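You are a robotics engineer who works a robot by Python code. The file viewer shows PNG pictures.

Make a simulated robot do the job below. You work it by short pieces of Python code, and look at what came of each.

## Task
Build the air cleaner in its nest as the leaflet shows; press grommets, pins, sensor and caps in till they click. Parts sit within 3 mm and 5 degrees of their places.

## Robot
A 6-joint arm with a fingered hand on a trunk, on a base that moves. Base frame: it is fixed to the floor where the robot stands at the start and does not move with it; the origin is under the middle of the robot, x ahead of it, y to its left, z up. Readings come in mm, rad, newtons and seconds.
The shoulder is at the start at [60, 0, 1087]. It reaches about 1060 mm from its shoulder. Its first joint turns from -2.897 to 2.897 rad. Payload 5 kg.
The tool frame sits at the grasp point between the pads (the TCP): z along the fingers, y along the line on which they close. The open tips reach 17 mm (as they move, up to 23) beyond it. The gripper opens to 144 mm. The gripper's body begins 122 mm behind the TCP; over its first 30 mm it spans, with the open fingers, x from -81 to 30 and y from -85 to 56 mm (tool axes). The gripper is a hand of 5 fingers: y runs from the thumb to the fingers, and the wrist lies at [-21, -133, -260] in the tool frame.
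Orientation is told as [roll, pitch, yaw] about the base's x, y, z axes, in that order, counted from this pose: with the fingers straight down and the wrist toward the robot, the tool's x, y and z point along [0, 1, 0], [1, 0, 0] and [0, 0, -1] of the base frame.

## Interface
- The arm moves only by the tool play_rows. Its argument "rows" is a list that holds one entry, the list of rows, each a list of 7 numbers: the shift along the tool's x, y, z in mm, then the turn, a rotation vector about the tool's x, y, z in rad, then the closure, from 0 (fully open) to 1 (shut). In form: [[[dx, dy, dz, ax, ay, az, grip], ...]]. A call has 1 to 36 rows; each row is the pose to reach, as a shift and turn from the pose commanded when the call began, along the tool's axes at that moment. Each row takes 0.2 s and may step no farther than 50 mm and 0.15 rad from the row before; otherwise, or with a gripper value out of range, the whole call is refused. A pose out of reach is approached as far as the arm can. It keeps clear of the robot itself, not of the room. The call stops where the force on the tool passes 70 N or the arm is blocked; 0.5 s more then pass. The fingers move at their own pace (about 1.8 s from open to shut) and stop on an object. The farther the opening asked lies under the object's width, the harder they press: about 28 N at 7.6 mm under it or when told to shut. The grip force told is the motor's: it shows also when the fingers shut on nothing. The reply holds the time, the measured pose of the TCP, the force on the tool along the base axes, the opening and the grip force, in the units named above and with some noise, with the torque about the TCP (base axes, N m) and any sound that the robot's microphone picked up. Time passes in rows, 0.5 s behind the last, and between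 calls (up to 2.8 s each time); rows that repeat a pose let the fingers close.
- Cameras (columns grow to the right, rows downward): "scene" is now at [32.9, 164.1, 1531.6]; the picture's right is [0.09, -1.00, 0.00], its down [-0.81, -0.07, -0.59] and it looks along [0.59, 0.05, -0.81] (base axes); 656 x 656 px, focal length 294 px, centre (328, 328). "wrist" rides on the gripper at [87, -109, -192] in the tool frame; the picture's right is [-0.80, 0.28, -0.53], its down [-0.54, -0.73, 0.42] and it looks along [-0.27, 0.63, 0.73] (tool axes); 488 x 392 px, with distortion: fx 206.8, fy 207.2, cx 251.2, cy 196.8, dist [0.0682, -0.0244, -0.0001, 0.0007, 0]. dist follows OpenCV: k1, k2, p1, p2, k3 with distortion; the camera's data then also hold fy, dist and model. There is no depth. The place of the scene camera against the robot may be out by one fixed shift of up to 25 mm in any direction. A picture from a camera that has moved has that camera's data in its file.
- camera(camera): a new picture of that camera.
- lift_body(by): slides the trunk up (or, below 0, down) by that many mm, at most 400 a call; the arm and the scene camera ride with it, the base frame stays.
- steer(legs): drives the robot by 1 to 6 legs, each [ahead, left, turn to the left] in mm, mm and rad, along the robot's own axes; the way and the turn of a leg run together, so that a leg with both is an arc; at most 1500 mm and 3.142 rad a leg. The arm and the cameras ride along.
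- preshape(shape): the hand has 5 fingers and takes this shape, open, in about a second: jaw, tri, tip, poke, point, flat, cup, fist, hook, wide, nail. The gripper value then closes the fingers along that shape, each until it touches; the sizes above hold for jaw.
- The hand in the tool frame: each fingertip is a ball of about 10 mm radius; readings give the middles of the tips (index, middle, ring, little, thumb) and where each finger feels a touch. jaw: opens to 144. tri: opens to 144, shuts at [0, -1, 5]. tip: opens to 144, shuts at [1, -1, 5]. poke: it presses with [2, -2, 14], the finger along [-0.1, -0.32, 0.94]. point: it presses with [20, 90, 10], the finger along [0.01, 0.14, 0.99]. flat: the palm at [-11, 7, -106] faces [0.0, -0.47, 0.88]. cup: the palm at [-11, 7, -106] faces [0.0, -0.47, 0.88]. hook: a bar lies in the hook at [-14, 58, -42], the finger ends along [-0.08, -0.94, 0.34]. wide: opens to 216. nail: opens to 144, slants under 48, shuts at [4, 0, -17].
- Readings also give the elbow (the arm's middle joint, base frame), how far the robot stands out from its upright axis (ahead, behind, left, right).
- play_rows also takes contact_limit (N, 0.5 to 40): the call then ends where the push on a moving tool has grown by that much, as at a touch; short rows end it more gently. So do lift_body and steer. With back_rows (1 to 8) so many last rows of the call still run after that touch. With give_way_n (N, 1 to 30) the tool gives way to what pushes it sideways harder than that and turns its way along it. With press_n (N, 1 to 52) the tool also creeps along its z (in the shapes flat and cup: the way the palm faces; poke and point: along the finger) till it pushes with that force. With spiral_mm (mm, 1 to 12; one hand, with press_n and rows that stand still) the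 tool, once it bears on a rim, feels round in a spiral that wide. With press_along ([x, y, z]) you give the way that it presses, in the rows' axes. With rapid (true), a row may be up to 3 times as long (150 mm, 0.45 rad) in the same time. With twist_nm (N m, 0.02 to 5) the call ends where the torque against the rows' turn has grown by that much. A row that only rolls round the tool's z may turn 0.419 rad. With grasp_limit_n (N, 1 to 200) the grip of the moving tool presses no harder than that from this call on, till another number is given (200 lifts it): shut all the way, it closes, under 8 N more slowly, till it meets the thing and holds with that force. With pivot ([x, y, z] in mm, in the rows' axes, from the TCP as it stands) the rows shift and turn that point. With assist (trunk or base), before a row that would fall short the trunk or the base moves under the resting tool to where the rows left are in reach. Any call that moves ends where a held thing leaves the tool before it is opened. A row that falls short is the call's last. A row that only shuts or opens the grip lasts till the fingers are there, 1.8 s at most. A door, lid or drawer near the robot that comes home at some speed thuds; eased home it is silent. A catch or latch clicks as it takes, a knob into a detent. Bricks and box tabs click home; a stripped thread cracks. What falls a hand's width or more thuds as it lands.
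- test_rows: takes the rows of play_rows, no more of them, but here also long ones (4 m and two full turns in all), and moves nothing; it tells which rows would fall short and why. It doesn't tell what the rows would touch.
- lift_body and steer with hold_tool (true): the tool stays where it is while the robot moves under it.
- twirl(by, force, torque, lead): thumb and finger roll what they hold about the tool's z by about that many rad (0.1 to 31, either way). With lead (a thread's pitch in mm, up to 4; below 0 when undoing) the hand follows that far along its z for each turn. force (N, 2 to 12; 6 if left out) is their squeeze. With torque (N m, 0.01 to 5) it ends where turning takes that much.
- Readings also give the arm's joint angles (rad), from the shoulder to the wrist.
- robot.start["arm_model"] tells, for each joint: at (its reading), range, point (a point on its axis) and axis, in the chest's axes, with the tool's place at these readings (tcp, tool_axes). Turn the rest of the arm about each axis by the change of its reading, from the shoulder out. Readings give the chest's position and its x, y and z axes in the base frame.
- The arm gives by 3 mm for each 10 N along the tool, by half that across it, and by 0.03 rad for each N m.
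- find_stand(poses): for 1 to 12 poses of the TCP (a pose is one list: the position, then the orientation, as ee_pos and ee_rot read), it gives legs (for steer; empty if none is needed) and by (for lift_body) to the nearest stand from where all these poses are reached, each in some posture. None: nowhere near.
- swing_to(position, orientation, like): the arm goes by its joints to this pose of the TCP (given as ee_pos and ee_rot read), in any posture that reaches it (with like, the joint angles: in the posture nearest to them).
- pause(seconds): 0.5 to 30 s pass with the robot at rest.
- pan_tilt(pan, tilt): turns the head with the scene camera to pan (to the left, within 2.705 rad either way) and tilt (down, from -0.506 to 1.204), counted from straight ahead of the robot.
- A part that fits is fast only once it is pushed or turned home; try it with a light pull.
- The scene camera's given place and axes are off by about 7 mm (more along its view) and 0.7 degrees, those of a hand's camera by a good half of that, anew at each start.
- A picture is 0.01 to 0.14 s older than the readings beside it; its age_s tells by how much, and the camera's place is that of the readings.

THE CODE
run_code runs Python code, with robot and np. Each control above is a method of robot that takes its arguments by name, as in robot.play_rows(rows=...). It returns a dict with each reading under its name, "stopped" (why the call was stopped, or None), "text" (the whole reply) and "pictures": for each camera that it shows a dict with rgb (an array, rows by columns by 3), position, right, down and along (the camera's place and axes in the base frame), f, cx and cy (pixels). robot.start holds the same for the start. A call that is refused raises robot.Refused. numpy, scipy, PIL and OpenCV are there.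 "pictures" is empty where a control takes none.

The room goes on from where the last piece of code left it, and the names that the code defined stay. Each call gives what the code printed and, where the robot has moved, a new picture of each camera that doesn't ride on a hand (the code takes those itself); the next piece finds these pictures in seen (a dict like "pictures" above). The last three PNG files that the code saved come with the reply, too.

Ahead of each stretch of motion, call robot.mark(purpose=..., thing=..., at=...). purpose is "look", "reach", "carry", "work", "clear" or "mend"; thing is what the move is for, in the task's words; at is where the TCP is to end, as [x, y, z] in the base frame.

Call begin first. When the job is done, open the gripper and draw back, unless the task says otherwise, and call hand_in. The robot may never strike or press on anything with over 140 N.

Request:
begin()

```text
The code runs in /workdir/runs/start0.
time_s: 0.0
ee_pos: [484.3, -190.3, 1174.8]
ee_rot: [0.0, -0.001, 0.0]
wrist_force: [0.8, 0.2, 0.2]
ft_torque: [0.0, -0.01, -0.03]
width: 143.7
gripper_force: 0.0
shape: jaw
fingertips: [[9.2, 81.3, 5.2], [-16.1, 82.0, 6.1], [-38.8, 82.7, 0.9], [-61.2, 80.0, -25.6], [-0.5, -83.1, 3.2]]
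joint angles: [0.628, -0.257, 0.0, 1.932, 0.136, 1.133, -1.096]
elbow: [21.0, 28.5, 1438.7]
trunk travel left (down, up): [-496.0, 94.0]
robot x, y, heading: [0.3, 0.1, 0.002]
stands out: [593.0, 319.0, 319.0, 319.0]
chest position: [0.5, -0.7, 1088.3]
chest axes: [[1.0, 0.0, -0.0003], [0.0, 1.0, 0.0], [0.0003, 0.0, 1.0]]
head pan, tilt: [0.089, 0.941]
at 0 s; pictures: scene
```

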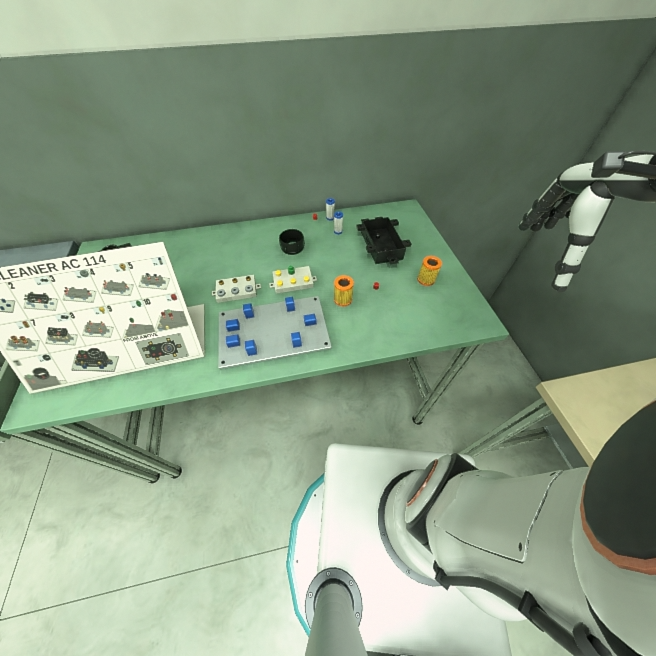

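```python
import json
from PIL import Image
s=robot.start
for k,v in s.items():
    if k=='pictures':
        for c,p in v.items():
            print(c,{a:(b if a!='rgb' else b.shape) for a,b in p.items()})
    else: print(k,v)
im=Image.fromarray(s['pictures']['scene']['rgb'])
im.crop((0,220,230,420)).resize((1380,1200),Image.LANCZOS).save('a.png')
im.crop((200,180,460,380)).resize((1300,1000),Image.LANCZOS).save('b.png')
r=robot.camera(camera='wrist')
print(r.keys())
p=r['pictures']['wrist']
print({a:(b if a!='rgb' else b.shape) for a,b in p.items()})
Image.fromarray(p['rgb']).resize((976,784),Image.LANCZOS).save('c.png')
```

```text
stopped None
text time_s: 0.0
ee_pos: [484.3, -190.3, 1174.8]
ee_rot: [0.0, -0.001, 0.0]
wrist_force: [0.8, 0.2, 0.2]
ft_torque: [0.0, -0.01, -0.03]
width: 143.7
gripper_force: 0.0
shape: jaw
fingertips: [[9.2, 81.3, 5.2], [-16.1, 82.0, 6.1], [-38.8, 82.7, 0.9], [-61.2, 80.0, -25.6], [-0.5, -83.1, 3.2]]
joint angles: [0.628, -0.257, 0.0, 1.932, 0.136, 1.133, -1.096]
elbow: [21.0, 28.5, 1438.7]
trunk travel left (down, up): [-496.0, 94.0]
robot x, y, heading: [0.3, 0.1, 0.002]
stands out: [593.0, 319.0, 319.0, 319.0]
chest position: [0.5, -0.7, 1088.3]
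chest axes: [[1.0, 0.0, -0.0003], [0.0, 1.0, 0.0], [0.0003, 0.0, 1.0]]
head pan, tilt: [0.089, 0.941]
time_s 0.0
ee_pos [484.3, -190.3, 1174.8]
ee_rot [0.0, -0.001, 0.0]
wrist_force [0.8, 0.2, 0.2]
ft_torque [0.0, -0.01, -0.03]
width 143.7
gripper_force 0.0
shape jaw
fingertips [[9.2, 81.3, 5.2], [-16.1, 82.0, 6.1], [-38.8, 82.7, 0.9], [-61.2, 80.0, -25.6], [-0.5, -83.1, 3.2]]
joint angles [0.628, -0.257, 0.0, 1.932, 0.136, 1.133, -1.096]
elbow [21.0, 28.5, 1438.7]
trunk travel left (down, up) [-496.0, 94.0]
robot x, y, heading [0.3, 0.1, 0.002]
stands out [593.0, 319.0, 319.0, 319.0]
chest position [0.5, -0.7, 1088.3]
chest axes [[1.0, 0.0, -0.0003], [0.0, 1.0, 0.0], [0.0003, 0.0, 1.0]]
head pan, tilt [0.089, 0.941]
scene {'position': array([  32.9,  164.1, 1531.6]), 'right': array([ 0.089, -0.996,  0.   ]), 'down': array([-0.8054, -0.072 , -0.5884]), 'along': array([ 0.586 ,  0.0524, -0.8086]), 'f': 294.1, 'cx': 328.0, 'cy': 328.0, 'age_s': 0.036, 'rgb': (656, 656, 3)}
wrist {'position': array([ 376.4, -102.8, 1365.6]), 'right': array([ 0.2834, -0.7968,  0.5337]), 'down': array([-0.7258, -0.5419, -0.4237]), 'along': array([ 0.6268, -0.2673, -0.732 ]), 'f': 206.8, 'cx': 251.2, 'cy': 196.8, 'fy': 207.2, 'dist': array([ 0.0682, -0.0244, -0.0001,  0.0007,  0.    ]), 'model': 'radial', 'age_s': 0.045, 'rgb': (392, 488, 3)}
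arm_model {'at': [0.62762, -0.25587, 0.0, 1.93225, 0.13614, 1.1322, -1.09676], 'range': [[-2.86234, 2.86234], [-1.46608, 2.05949], [0.0, 0.0], [0.03491, 2.56563], [-2.86234, 2.86234], [-2.86234, 2.86234], [-3.00197, 3.00197]], 'point': [[59.7, 0.0, -171.4], [59.6, 0.0, 0.3], [37.9, 15.8, 102.9], [17.7, 30.3, 352.4], [126.7, -48.8, 377.5], [351.3, -211.7, 348.2], [393.4, -211.7, 292.3]], 'axis': [[0.0003, 0.0, -1.0], [0.5872, 0.8094, 0.0002], [0.0, 0.0, 0.0], [0.5872, 0.8094, 0.0002], [0.8049, -0.584, -0.1051], [0.9164, 0.395, 0.0645], [0.6021, -0.0001, -0.7985]], 'slides': [False, False, False, False, False, False, False], 'tcp': [484.7, -190.4, 88.0], 'tool_axes': [[0.0002, 1.0, 0.0], [1.0, -0.0002, 0.0003], [0.0003, 0.0, -1.0]]}
dict_keys(['stopped', 'text', 'taken', 'pictures'])
{'position': array([ 376.4, -102.8, 1365.6]), 'right': array([ 0.2834, -0.7968,  0.5337]), 'down': array([-0.7258, -0.5419, -0.4237]), 'along': array([ 0.6268, -0.2673, -0.732 ]), 'f': 206.8, 'cx': 251.2, 'cy': 196.8, 'fy': 207.2, 'dist': array([ 0.0682, -0.0244, -0.0001,  0.0007,  0.    ]), 'model': 'radial', 'age_s': 0.045, 'rgb': (392, 488, 3)}
at 0 s; pictures: a.png, b.png, c.png
```

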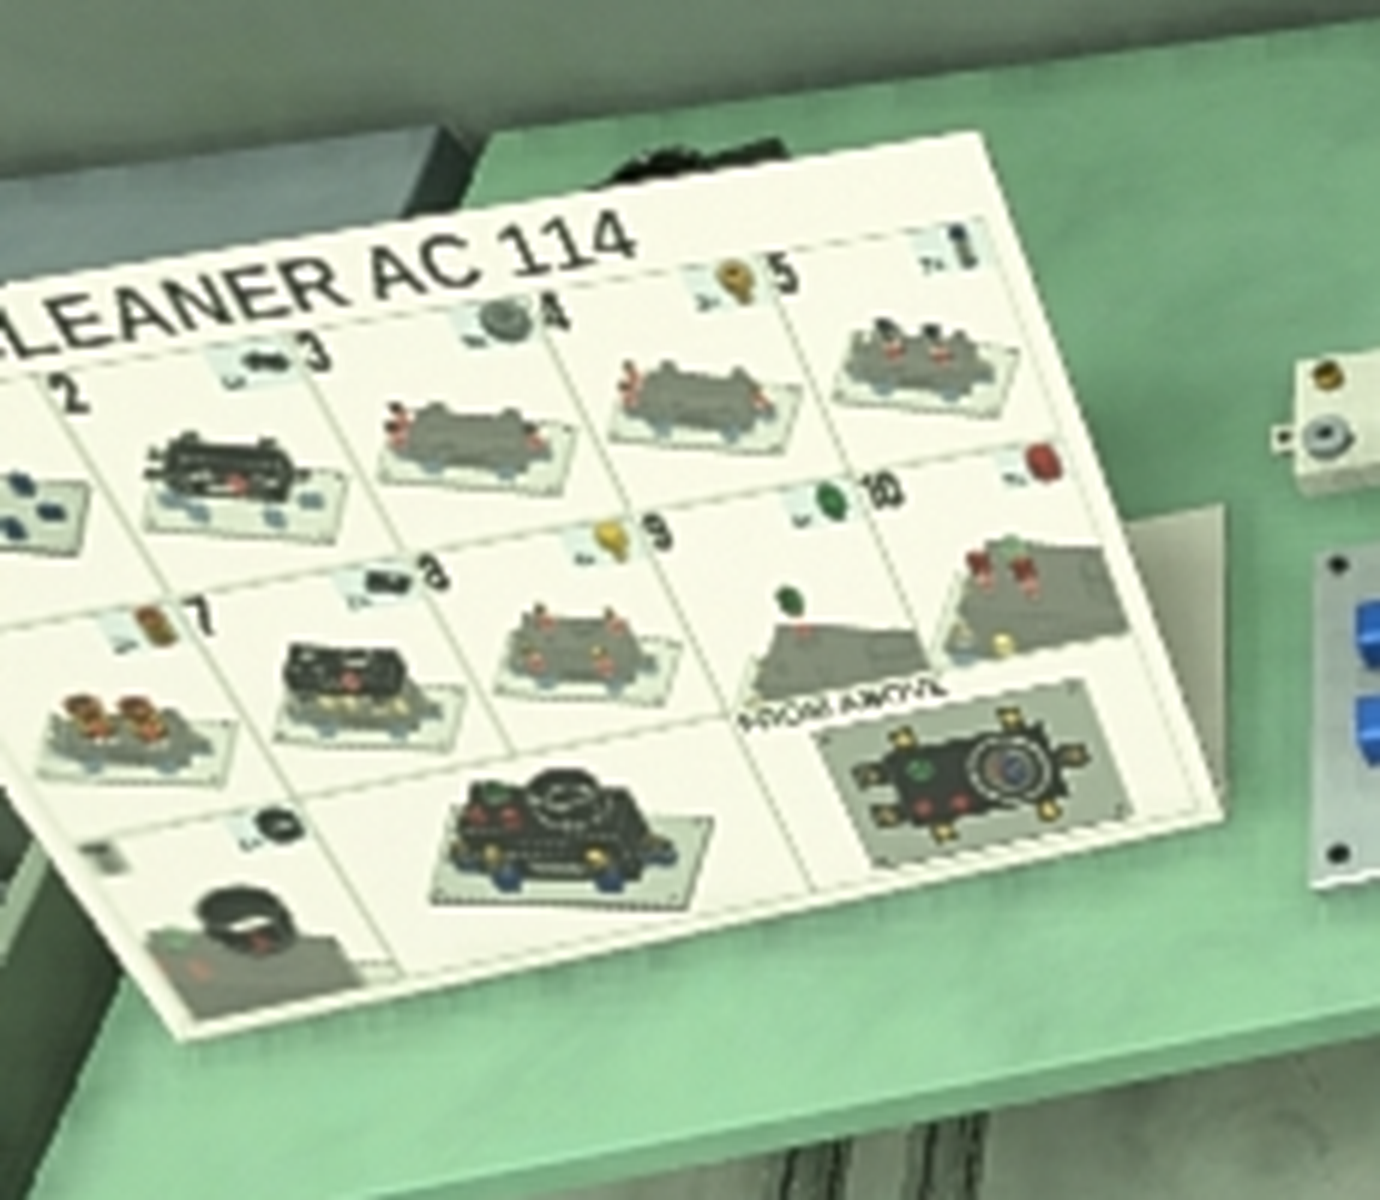

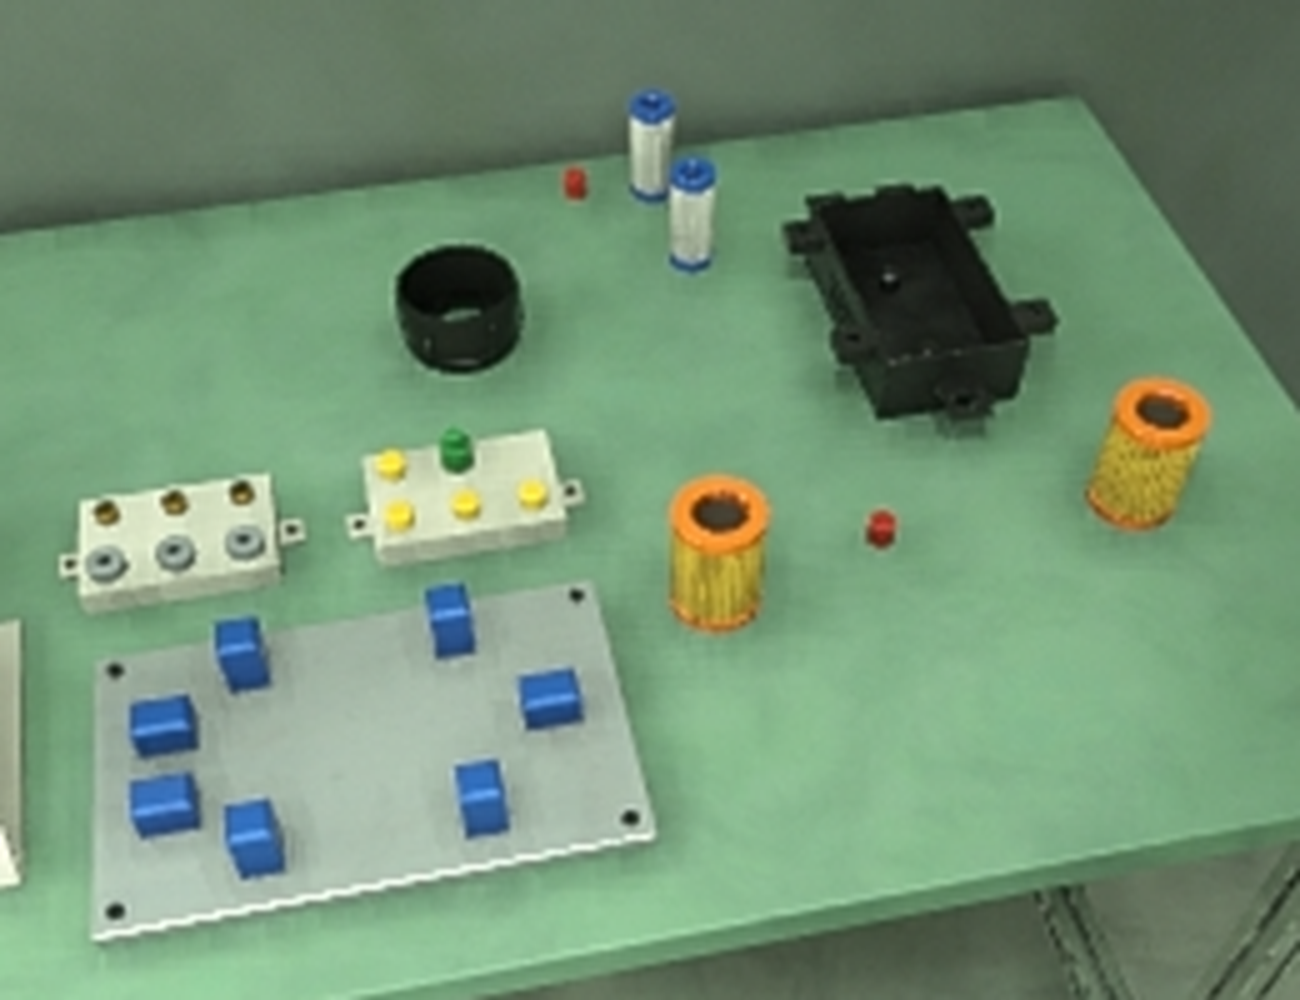

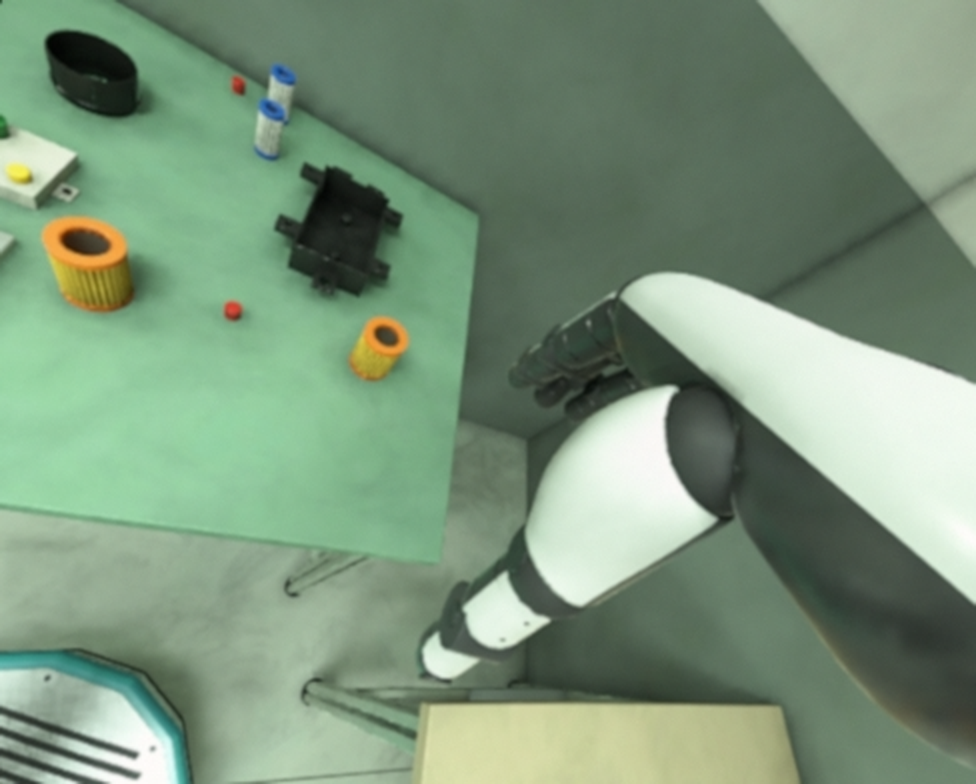

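```python
import cv2
from scipy.spatial.transform import Rotation as Rot
from scipy.optimize import least_squares
np.set_printoptions(precision=2,suppress=True,linewidth=160)
def ray(p,u,v):
    if 'dist' in p:
        K=np.array([[p['f'],0,p['cx']],[0,p['fy'],p['cy']],[0,0,1.]])
        x,y=cv2.undistortPoints(np.array([[[u,v]]],float),K,np.array(p['dist']))[0,0]
    else:
        x=(u-p['cx'])/p['f'];y=(v-p['cy'])/p['f']
    d=x*np.array(p['right'])+y*np.array(p['down'])+np.array(p['along'])
    return np.array(p['position'],float),d/np.linalg.norm(d)
def proj(p,X):
    X=np.atleast_2d(np.array(X,float))-p['position']
    c=np.stack([X@p['right'],X@p['down'],X@p['along']],1)
    x=c[:,0]/c[:,2];y=c[:,1]/c[:,2]
    if 'dist' in p:
        k1,k2,p1,p2,k3=p['dist'];r2=x*x+y*y;g=1+k1*r2+k2*r2*r2+k3*r2**3
        x,y=x*g+2*p1*x*y+p2*(r2+2*x*x),y*g+p1*(r2+2*y*y)+2*p2*x*y
        return np.stack([p['f']*x+p['cx'],p['fy']*y+p['cy']],1)
    return np.stack([p['f']*x+p['cx'],p['f']*y+p['cy']],1)
def onz(p,u,v,z):
    o,d=ray(p,u,v);return o+d*(z-o[2])/d[2]
def tri(obs):
    A=np.zeros((3,3));b=np.zeros(3);R=[]
    for p,u,v in obs:
        o,d=ray(p,u,v);M=np.eye(3)-np.outer(d,d);A+=M;b+=M@o;R.append((o,M))
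    X=np.linalg.solve(A,b)
    return X,[round(float(np.linalg.norm(M@(X-o))),1) for o,M in R]
S0=s['pictures']['scene'];W0=p
def sb(x,y):return (200+x/5-.5,180+y/5-.5)
for n,a,b in [('redcap1',sb(881,528),(233/2,310/2)),('redcap2',sb(575,183),(238/2,85/2)),('or1top',sb(720,512),(86/2,241/2)),('or2top',sb(1162,411),(386/2,335/2)),('in1',sb(692,172),(271/2,108/2)),('in2',sb(652,103),(283/2,74/2)),('corner far',sb(1078,97),(478/2,213/2)),('corner near',(511,336),(441/2,560/2)),('pin',sb(533,493),(18/2,173/2))]:
    print(n,*tri([(S0,*a),(W0,*b)]))
```

```text
redcap1 [672.77  72.2  879.51] [6.5, 6.5]
redcap2 [1024.2   303.16  870.3 ] [7.5, 7.5]
or1top [618.11 170.77 939.85] [5.6, 5.6]
or2top [713.75 -82.67 948.13] [7.0, 7.0]
in1 [949.06 210.22 932.8 ] [7.8, 7.8]
in2 [1033.65  245.58  931.34] [8.6, 8.6]
corner far [1184.63  -90.09  866.31] [8.1, 8.1]
corner near [ 523.34 -285.23  879.41] [1.0, 1.0]
pin [670.93 286.05 892.12] [6.1, 6.1]
at 0 s; pictures: none, as the robot has not moved
```

```python
ZT=868
for n,a in [('tbl FL near',(0,431)),('near R',(511,336)),('far R',(415,199)),('far L',(81,241)),('nest NL',sb(95,938)),('nest NR',sb(655,836)),('nest FR',sb(592,582)),('nest FL',sb(97,660)),('leaf NR',(204,356)),('leaf NL',(30,393)),('leaf base FR',(204,304)),('ring',sb(460,335)),('hous',sb(930,350)),('cover?',(115,250))]:
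    print(n,onz(S0,*a,ZT))
def topdown(p,x0,x1,y0,y1,z,res=1.0):
    xs=np.arange(x1,x0,-res);ys=np.arange(y1,y0,-res)
    Y,X=np.meshgrid(ys,xs)
    uv=proj(p,np.stack([X.ravel(),Y.ravel(),np.full(X.size,z)],1)).astype(np.float32)
    return cv2.remap(p['rgb'],uv[:,0].reshape(X.shape),uv[:,1].reshape(X.shape),cv2.INTER_CUBIC)
Image.fromarray(topdown(S0,-400,1400,-700,1400,ZT,1.5)).save('a.png')
```

```text
tbl FL near [166.76 908.35 868.  ]
near R [ 531.42 -294.05  868.  ]
far R [1196.85  -89.83  868.  ]
far L [ 816.73 1115.97  868.  ]
nest NL [366.48 473.64 868.  ]
nest NR [452.97 194.97 868.  ]
nest FR [630.95 248.31 868.  ]
nest FL [544.7  528.52 868.  ]
leaf NR [395.01 521.36 868.  ]
leaf NL [257.59 903.38 868.  ]
leaf base FR [568.78 581.34 868.  ]
ring [853.37 365.54 868.  ]
hous [866.41  38.71 868.  ]
cover? [780.5  970.37 868.  ]
at 0 s; pictures: a.png
```

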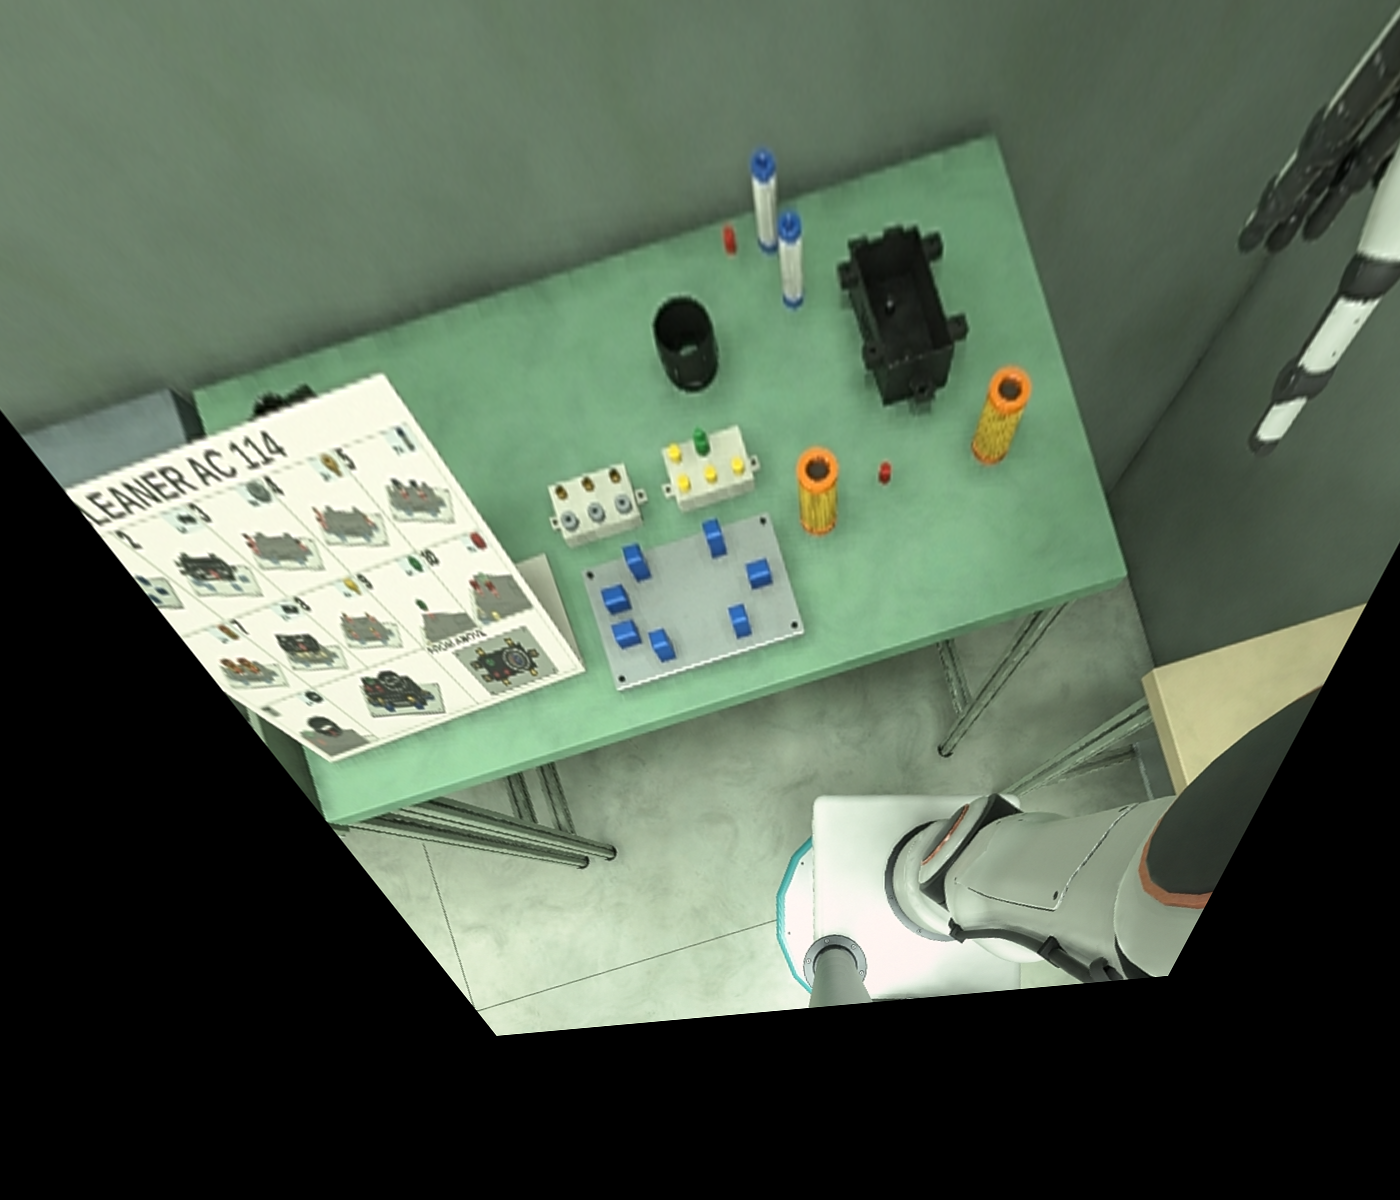

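```python
AM=s['arm_model']
R0=np.array([[0,1,0],[1,0,0],[0,0,-1.]]).T   # columns tool axes
def Rof(rpy): return Rot.from_euler('xyz',rpy).as_matrix()@R0
def rpyof(R): return Rot.from_matrix(R@R0.T).as_euler('xyz')
JI=[0,1,3,4,5,6]
def fk(q):
    T=np.eye(4);pts=[]
    for j in range(7):
        pts.append((T@np.r_[AM['point'][j],1])[:3])
        if j==2: continue
        a=np.array(AM['axis'][j]);a/=np.linalg.norm(a);P=np.array(AM['point'][j])
        R=Rot.from_rotvec(a*(q[j]-AM['at'][j])).as_matrix()
        M=np.eye(4);M[:3,:3]=R;M[:3,3]=P-R@P
        T=T@M
    return (T@np.r_[AM['tcp'],1])[:3],T[:3,:3]@np.array(AM['tool_axes']).T,np.array(pts)
lo=np.array([AM['range'][j][0] for j in JI]);hi=np.array([AM['range'][j][1] for j in JI])
def q7(x): return np.array([x[0],x[1],0,x[2],x[3],x[4],x[5]])
def ik(P,R,q0):
    def f(x):
        p,r,_=fk(q7(x));return np.r_[p-P,300*Rot.from_matrix(r@R.T).as_rotvec()]
    o=least_squares(f,np.clip(np.array(q0)[JI],lo+1e-4,hi-1e-4),bounds=(lo,hi))
    return q7(o.x),np.linalg.norm(o.fun)
q0=np.array(AM['at'])
for z in (-200,-290,-100):
  for x in (350,400,450,500,600,700,800,850,900,950,1000):
    q,e=ik(np.array([x,0,z]),R0,q0);print(z,x,q,round(e,1))
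print(robot.find_stand(poses=[[1033,245,920,0,0,0.3],[499,361,900,0,0,0.3],[866,38,900,0,0,0.3]]))
```

```text
-200 350 [ 0.13 -0.25  0.    2.57  0.1   0.48 -0.45] 91.4
-200 400 [ 0.1  -0.19  0.    2.57  0.18  0.31 -0.42] 57.7
-200 450 [ 0.08 -0.14  0.    2.57  0.37  0.15 -0.52] 23.3
-200 500 [ 0.07 -0.05  0.    2.52  0.9   0.06 -0.98] 0.0
-200 600 [ 0.05  0.19  0.    2.22  0.33  0.1  -0.43] 0.0
-200 700 [ 0.04  0.41  0.    1.9   0.08  0.22 -0.22] 0.0
-200 800 [ 0.04  0.65  0.    1.51 -0.03  0.38 -0.19] 0.0
-200 850 [ 0.03  0.79  0.    1.28 -0.08  0.49 -0.19] 0.0
-200 900 [ 0.03  0.95  0.    0.99 -0.13  0.64 -0.22] 0.0
-200 950 [ 0.03  1.22  0.    0.5  -0.21  0.9  -0.28] 0.0
-200 1000 [ 0.03  1.4   0.    0.21 -0.24  0.96 -0.28] 31.1
-290 350 [ 0.16  0.14  0.    2.57  1.28  0.14 -1.51] 101.9
-290 400 [ 0.12  0.16  0.    2.57 -0.76 -0.13  0.72] 65.7
-290 450 [ 0.09  0.19  0.    2.57 -0.24 -0.23  0.27] 28.6
-290 500 [ 0.07  0.23  0.    2.53 -0.08 -0.31  0.18] 0.0
-290 600 [ 0.05  0.4   0.    2.23 -0.18 -0.17  0.22] 0.0
-290 700 [ 0.04  0.59  0.    1.91  1.41  0.03 -1.45] 0.0
-290 800 [ 0.04  0.79  0.    1.52  0.07  0.21 -0.2 ] 0.0
-290 850 [ 0.03  0.92  0.    1.29 -0.01  0.33 -0.18] 0.0
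-290 900 [ 0.03  1.07  0.    1.   -0.08  0.49 -0.19] 0.0
-290 950 [ 0.03  1.33  0.    0.53 -0.16  0.74 -0.24] 0.0
-290 1000 [ 0.03  1.51  0.    0.21 -0.2   0.83 -0.25] 30.6
-100 350 [ 0.13 -0.64  0.    2.57 -0.1   0.8  -0.41] 53.1
-100 400 [ 0.1  -0.54  0.    2.57 -0.04  0.62 -0.35] 25.0
-100 450 [ 0.08 -0.44  0.    2.55  0.02  0.45 -0.3 ] 0.0
-100 500 [ 0.07 -0.27  0.    2.42  0.02  0.41 -0.27] 0.0
-100 600 [ 0.05  0.01  0.    2.14 -0.01  0.4  -0.23] 0.0
-100 700 [ 0.04  0.27  0.    1.82 -0.05  0.47 -0.21] 0.0
-100 800 [ 0.04  0.54  0.    1.44 -0.11  0.61 -0.22] 0.0
-100 850 [ 0.03  0.69  0.    1.19 -0.15  0.71 -0.24] 0.0
-100 900 [ 0.03  0.88  0.    0.88 -0.2   0.86 -0.27] 0.0
-100 950 [ 0.03  1.25  0.    0.21 -0.31  1.21 -0.36] 4.4
-100 1000 [ 0.03  1.28  0.    0.21 -0.28  1.08 -0.31] 40.4
{'stopped': None, 'text': 'legs: [[375.0, 75.0, 0.0]]\nby: -200.0', 'legs': [[375.0, 75.0, 0.0]], 'by': -200.0, 'pictures': {}}
at 0 s; pictures: scene
```

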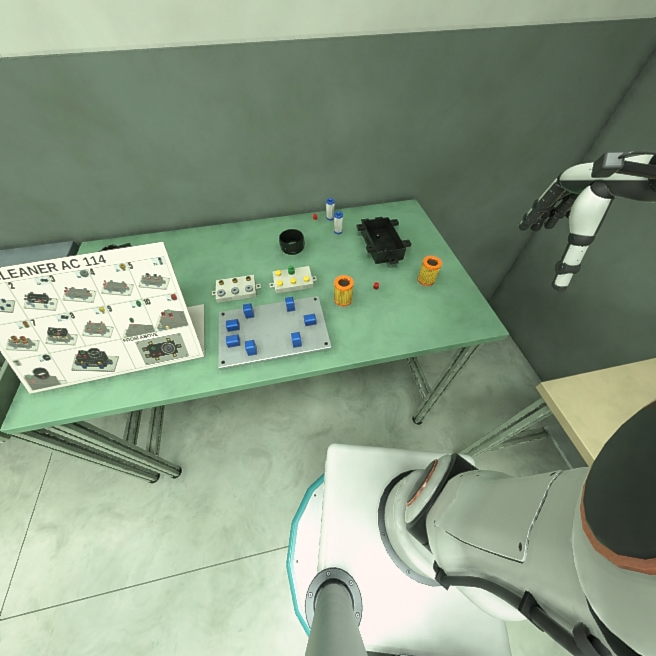

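```python
for z in (-60,-20,30,100):
  q=q0
  for x in (330,380,420,460,600,800,880,900,920,940):
    q,e=ik(np.array([x,0,z]),R0,q0);print(z,x,q,round(e,1), fk(q)[2][3])
# chest box height
for n,a in [('box FL',(328,445)),('box FR',(470,456))]:
    print([onz(S0,*a,z) for z in (800,850,900)])
```

```text
-60 330 [ 0.14 -0.81  0.    2.57 -0.15  0.98 -0.46] 41.0 [-167.42   32.11  272.47]
-60 380 [ 0.11 -0.7   0.    2.57 -0.1   0.78 -0.38] 16.6 [-136.35   21.72  296.57]
-60 420 [ 0.09 -0.6   0.    2.55 -0.06  0.64 -0.33] 0.0 [-107.74   15.63  313.98]
-60 460 [ 0.08 -0.46  0.    2.46 -0.05  0.58 -0.3 ] 0.0 [-61.69   9.61 334.73]
-60 600 [ 0.05 -0.04  0.    2.09 -0.06  0.52 -0.24] 0.0 [ 85.3   -1.39 355.25]
-60 800 [ 0.04  0.51  0.    1.38 -0.15  0.71 -0.24] 0.0 [264.87  -7.24 290.93]
-60 880 [ 0.03  0.78  0.    0.95 -0.21  0.9  -0.28] 0.0 [335.46  -8.58 224.97]
-60 900 [ 0.03  0.87  0.    0.79 -0.23  0.97 -0.3 ] 0.0 [354.71  -8.92 199.  ]
-60 920 [ 0.03  0.99  0.    0.58 -0.27  1.08 -0.33] 0.0 [376.47  -9.31 162.03]
-60 940 [ 0.03  1.2   0.    0.21 -0.34  1.27 -0.39] 4.1 [403.32  -9.8   92.02]
-20 330 [ 0.15 -0.92  0.    2.57 -0.17  1.05 -0.47] 15.5 [-196.19   38.04  244.77]
-20 380 [ 0.11 -0.78  0.    2.54 -0.13  0.87 -0.39] 0.0 [-161.08   25.05  278.36]
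-20 420 [ 0.09 -0.64  0.    2.47 -0.11  0.78 -0.35] 0.0 [-118.06   16.59  308.21]
-20 460 [ 0.08 -0.5   0.    2.38 -0.1   0.71 -0.32] 0.0 [-74.35  10.62 329.83]
-20 600 [ 0.05 -0.08  0.    2.03 -0.1   0.63 -0.26] 0.0 [ 71.64  -0.68 355.97]
-20 800 [ 0.04  0.48  0.    1.32 -0.18  0.81 -0.26] 0.0 [258.47  -7.01 295.34]
-20 880 [ 0.03  0.78  0.    0.86 -0.25  1.01 -0.31] 0.0 [334.98  -8.57 225.56]
-20 900 [ 0.03  0.88  0.    0.68 -0.28  1.1  -0.33] 0.0 [357.17  -8.99 195.3 ]
-20 920 [ 0.03  1.06  0.    0.35 -0.33  1.27 -0.39] 0.0 [387.51  -9.63 138.28]
-20 940 [ 0.03  1.15  0.    0.21 -0.35  1.31 -0.39] 12.2 [398.51  -9.63 108.47]
30 330 [ 0.15 -0.97  0.    2.5  -0.2   1.15 -0.5 ] 0.0 [-206.63   41.27  232.82]
30 380 [ 0.11 -0.79  0.    2.42 -0.18  1.01 -0.42] 0.0 [-162.63   25.22  277.11]
30 420 [ 0.09 -0.65  0.    2.35 -0.17  0.93 -0.38] 0.0 [-123.42   17.09  305.03]
30 460 [ 0.08 -0.52  0.    2.28 -0.16  0.87 -0.34] 0.0 [-82.6   11.28 326.33]
30 600 [ 0.05 -0.11  0.    1.93 -0.15  0.78 -0.28] 0.0 [ 60.39  -0.09 356.18]
30 800 [ 0.04  0.47  0.    1.21 -0.22  0.95 -0.3 ] 0.0 [254.85  -6.89 297.76]
30 880 [ 0.03  0.8   0.    0.69 -0.3   1.18 -0.36] 0.0 [341.13  -8.76 217.82]
30 900 [ 0.03  0.97  0.    0.4  -0.36  1.33 -0.41] 0.0 [373.11  -9.47 168.46]
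30 920 [ 0.03  1.08  0.    0.21 -0.38  1.4  -0.43] 10.8 [390.18  -9.68 131.75]
30 940 [ 0.03  1.09  0.    0.21 -0.36  1.35 -0.41] 24.1 [391.6   -9.41 128.13]
100 330 [ 0.15 -0.92  0.    2.3  -0.27  1.32 -0.54] 0.0 [-194.68   39.41  246.13]
100 380 [ 0.11 -0.76  0.    2.24 -0.25  1.2  -0.46] 0.0 [-155.53   24.41  282.73]
100 420 [ 0.09 -0.64  0.    2.18 -0.24  1.13 -0.42] 0.0 [-120.23   16.79  306.93]
100 460 [ 0.08 -0.52  0.    2.11 -0.23  1.07 -0.39] 0.0 [-82.78  11.29 326.26]
100 600 [ 0.05 -0.12  0.    1.78 -0.22  0.98 -0.33] 0.0 [ 55.11   0.19 356.15]
100 800 [ 0.04  0.49  0.    1.02 -0.29  1.16 -0.36] 0.0 [260.09  -7.07 294.25]
100 880 [ 0.03  0.98  0.    0.21 -0.44  1.55 -0.48] 5.7 [374.72  -9.8  165.39]
100 900 [ 0.03  0.99  0.    0.21 -0.42  1.49 -0.46] 18.4 [376.7   -9.57 161.58]
100 920 [ 0.03  1.    0.    0.21 -0.4   1.44 -0.44] 31.2 [378.63  -9.33 157.73]
100 940 [ 0.03  1.01  0.    0.21 -0.38  1.39 -0.41] 44.1 [380.53  -9.09 153.84]
[array([219.25, 180.77, 800.  ]), array([206.52, 179.63, 850.  ]), array([193.78, 178.49, 900.  ])]
[array([ 224.23, -151.88,  800.  ]), array([ 211.15, -130.28,  850.  ]), array([ 198.08, -108.69,  900.  ])]
at 0 s; pictures: none, as the robot has not moved
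```

```python
def show(r,keys=('stopped','time_s','ee_pos','ee_rot','wrist_force','ft_torque','width','gripper_force','joint angles','robot x, y, heading','chest position')):
    print({k:r.get(k) for k in keys})
    extra=[l for l in r['text'].split('\n') if l.split(':')[0] not in ('time_s','ee_pos','ee_rot','wrist_force','ft_torque','width','gripper_force','shape','fingertips','joint angles','elbow','trunk travel left (down, up)','robot x, y, heading','stands out','chest position','chest axes','head pan, tilt')]
    if extra: print('  >>',extra)
def snap(cam,n=4):
    ps=[robot.camera(camera=cam)['pictures'][cam] for i in range(n)]
    p=dict(ps[0])
    p['rgb']=np.clip(np.mean([q['rgb'].astype(float) for q in ps],0)+.5,0,255).astype(np.uint8)
    for k in ('position','right','down','along'): p[k]=np.mean([q[k] for q in ps],0)
    return p
def crop(p,box,k,name,gamma=1.0):
    a=p['rgb'] if isinstance(p,dict) else p
    if gamma!=1: a=(255*(a/255.)**gamma).astype(np.uint8)
    im=Image.fromarray(a).crop(box);im=im.resize((int(im.width*k),int(im.height*k)),Image.LANCZOS);im.save(name);return im
S0=snap('scene',8);W0=snap('wrist',8)
robot.mark(purpose='look',thing='leaflet',at=[610,-30,1175])
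r=robot.steer(legs=[[150,0,0.295]]);show(r)
r=robot.pan_tilt(pan=0.33,tilt=0.85);show(r)
S1=snap('scene',8)
crop(S1,(0,0,656,656),2,'a.png')
```

```text
{'stopped': None, 'time_s': 1.7, 'ee_pos': [665.5, -13.2, 1174.6], 'ee_rot': [0.0, 0.002, 0.308], 'wrist_force': [0.8, -0.3, -0.7], 'ft_torque': [-0.05, 0.03, 0.0], 'width': 143.8, 'gripper_force': 0.0, 'joint angles': [0.628, -0.255, 0.0, 1.932, 0.134, 1.133, -1.096], 'robot x, y, heading': [146.5, 23.2, 0.309], 'chest position': [145.9, 21.9, 1086.9]}
{'stopped': None, 'time_s': 2.9, 'ee_pos': [665.3, -13.5, 1174.8], 'ee_rot': [0.0, 0.0, 0.307], 'wrist_force': [-0.3, -0.1, 0.0], 'ft_torque': [-0.04, 0.02, -0.04], 'width': 143.8, 'gripper_force': 0.1, 'joint angles': [0.628, -0.257, 0.0, 1.932, 0.136, 1.133, -1.098], 'robot x, y, heading': [146.6, 23.2, 0.307], 'chest position': [145.8, 21.9, 1087.0]}
at 3 s; pictures: scene, a.png
```

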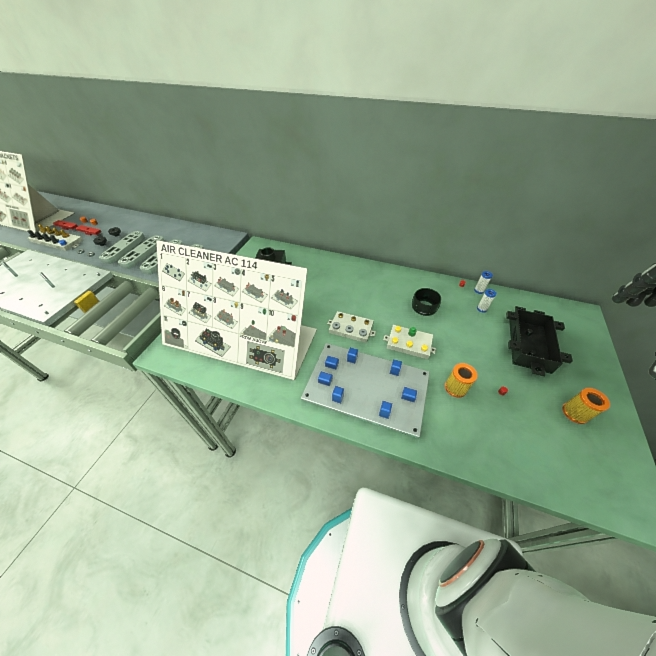

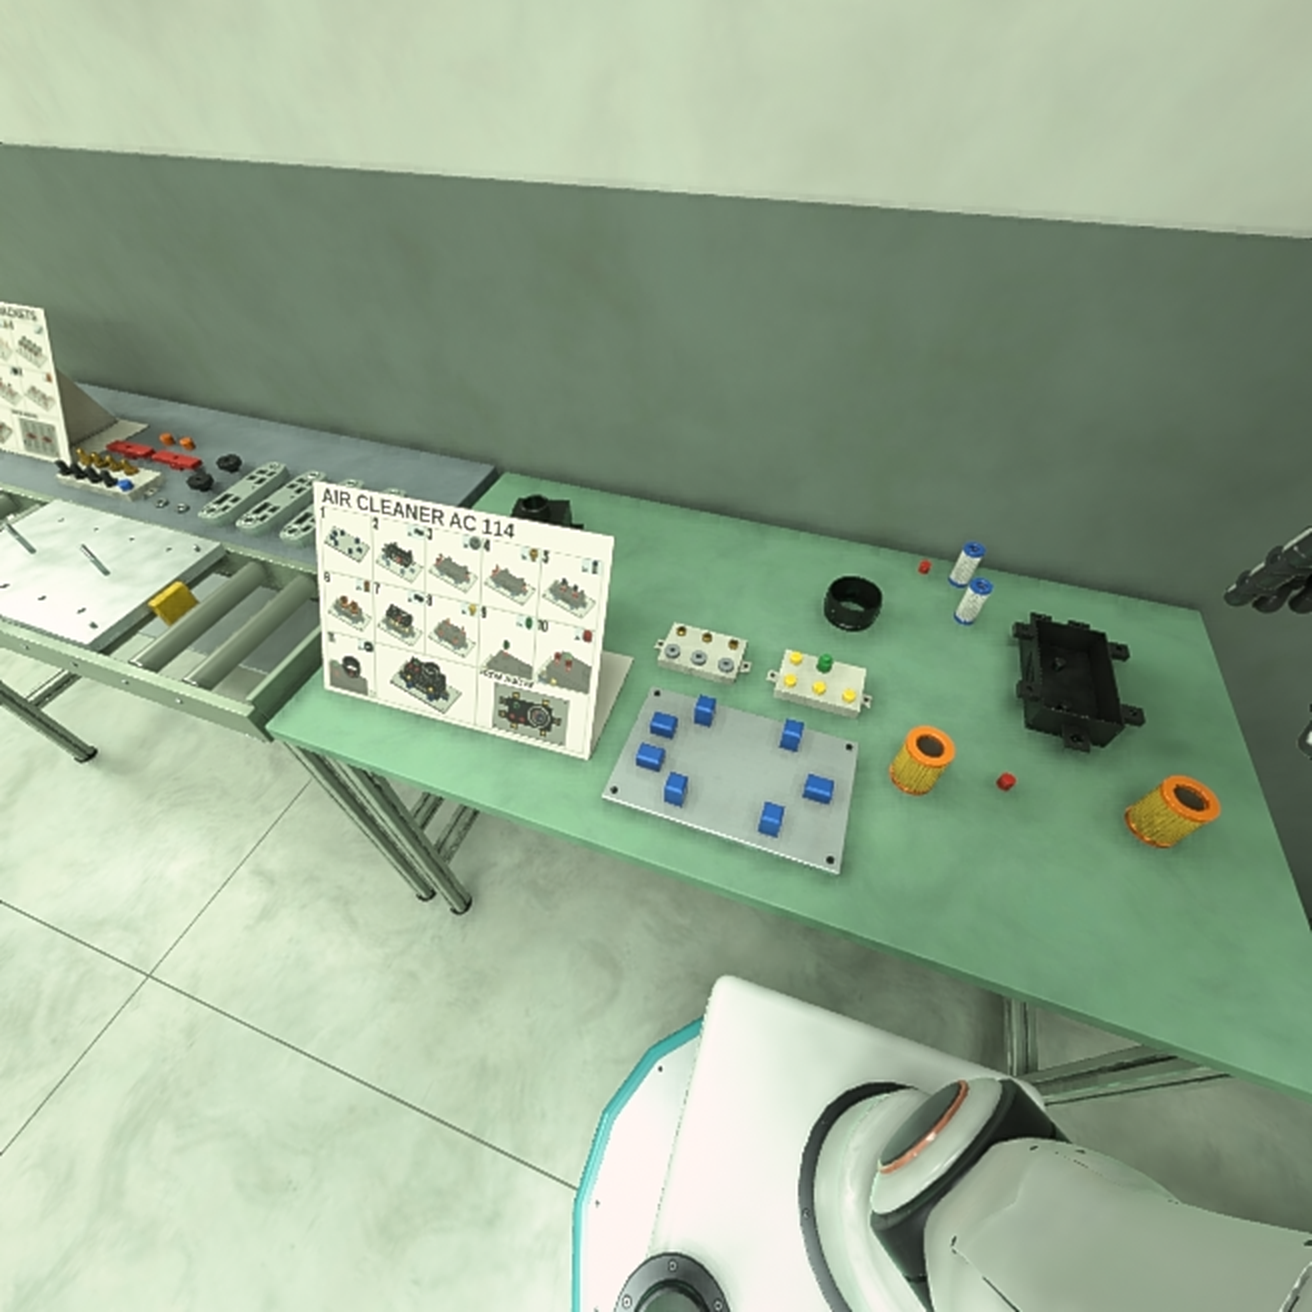

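```python
print({k:v for k,v in S1.items() if k!='rgb'})
W1=snap('wrist',8)
crop(W1,(0,0,488,392),3,'a.png')
crop(S1,(150,230,320,390),8,'b.png')
crop(S1,(480,260,620,440),8,'c.png',0.6)
```

```text
{'position': array([ 121.9,  212.3, 1540.5]), 'right': array([ 0.6, -0.8, -0. ]), 'down': array([-0.6 , -0.45, -0.66]), 'along': array([ 0.53,  0.39, -0.75]), 'f': 294.1, 'cx': 328.0, 'cy': 328.0, 'age_s': 0.033}
at 3 s; pictures: a.png, b.png, c.png
```

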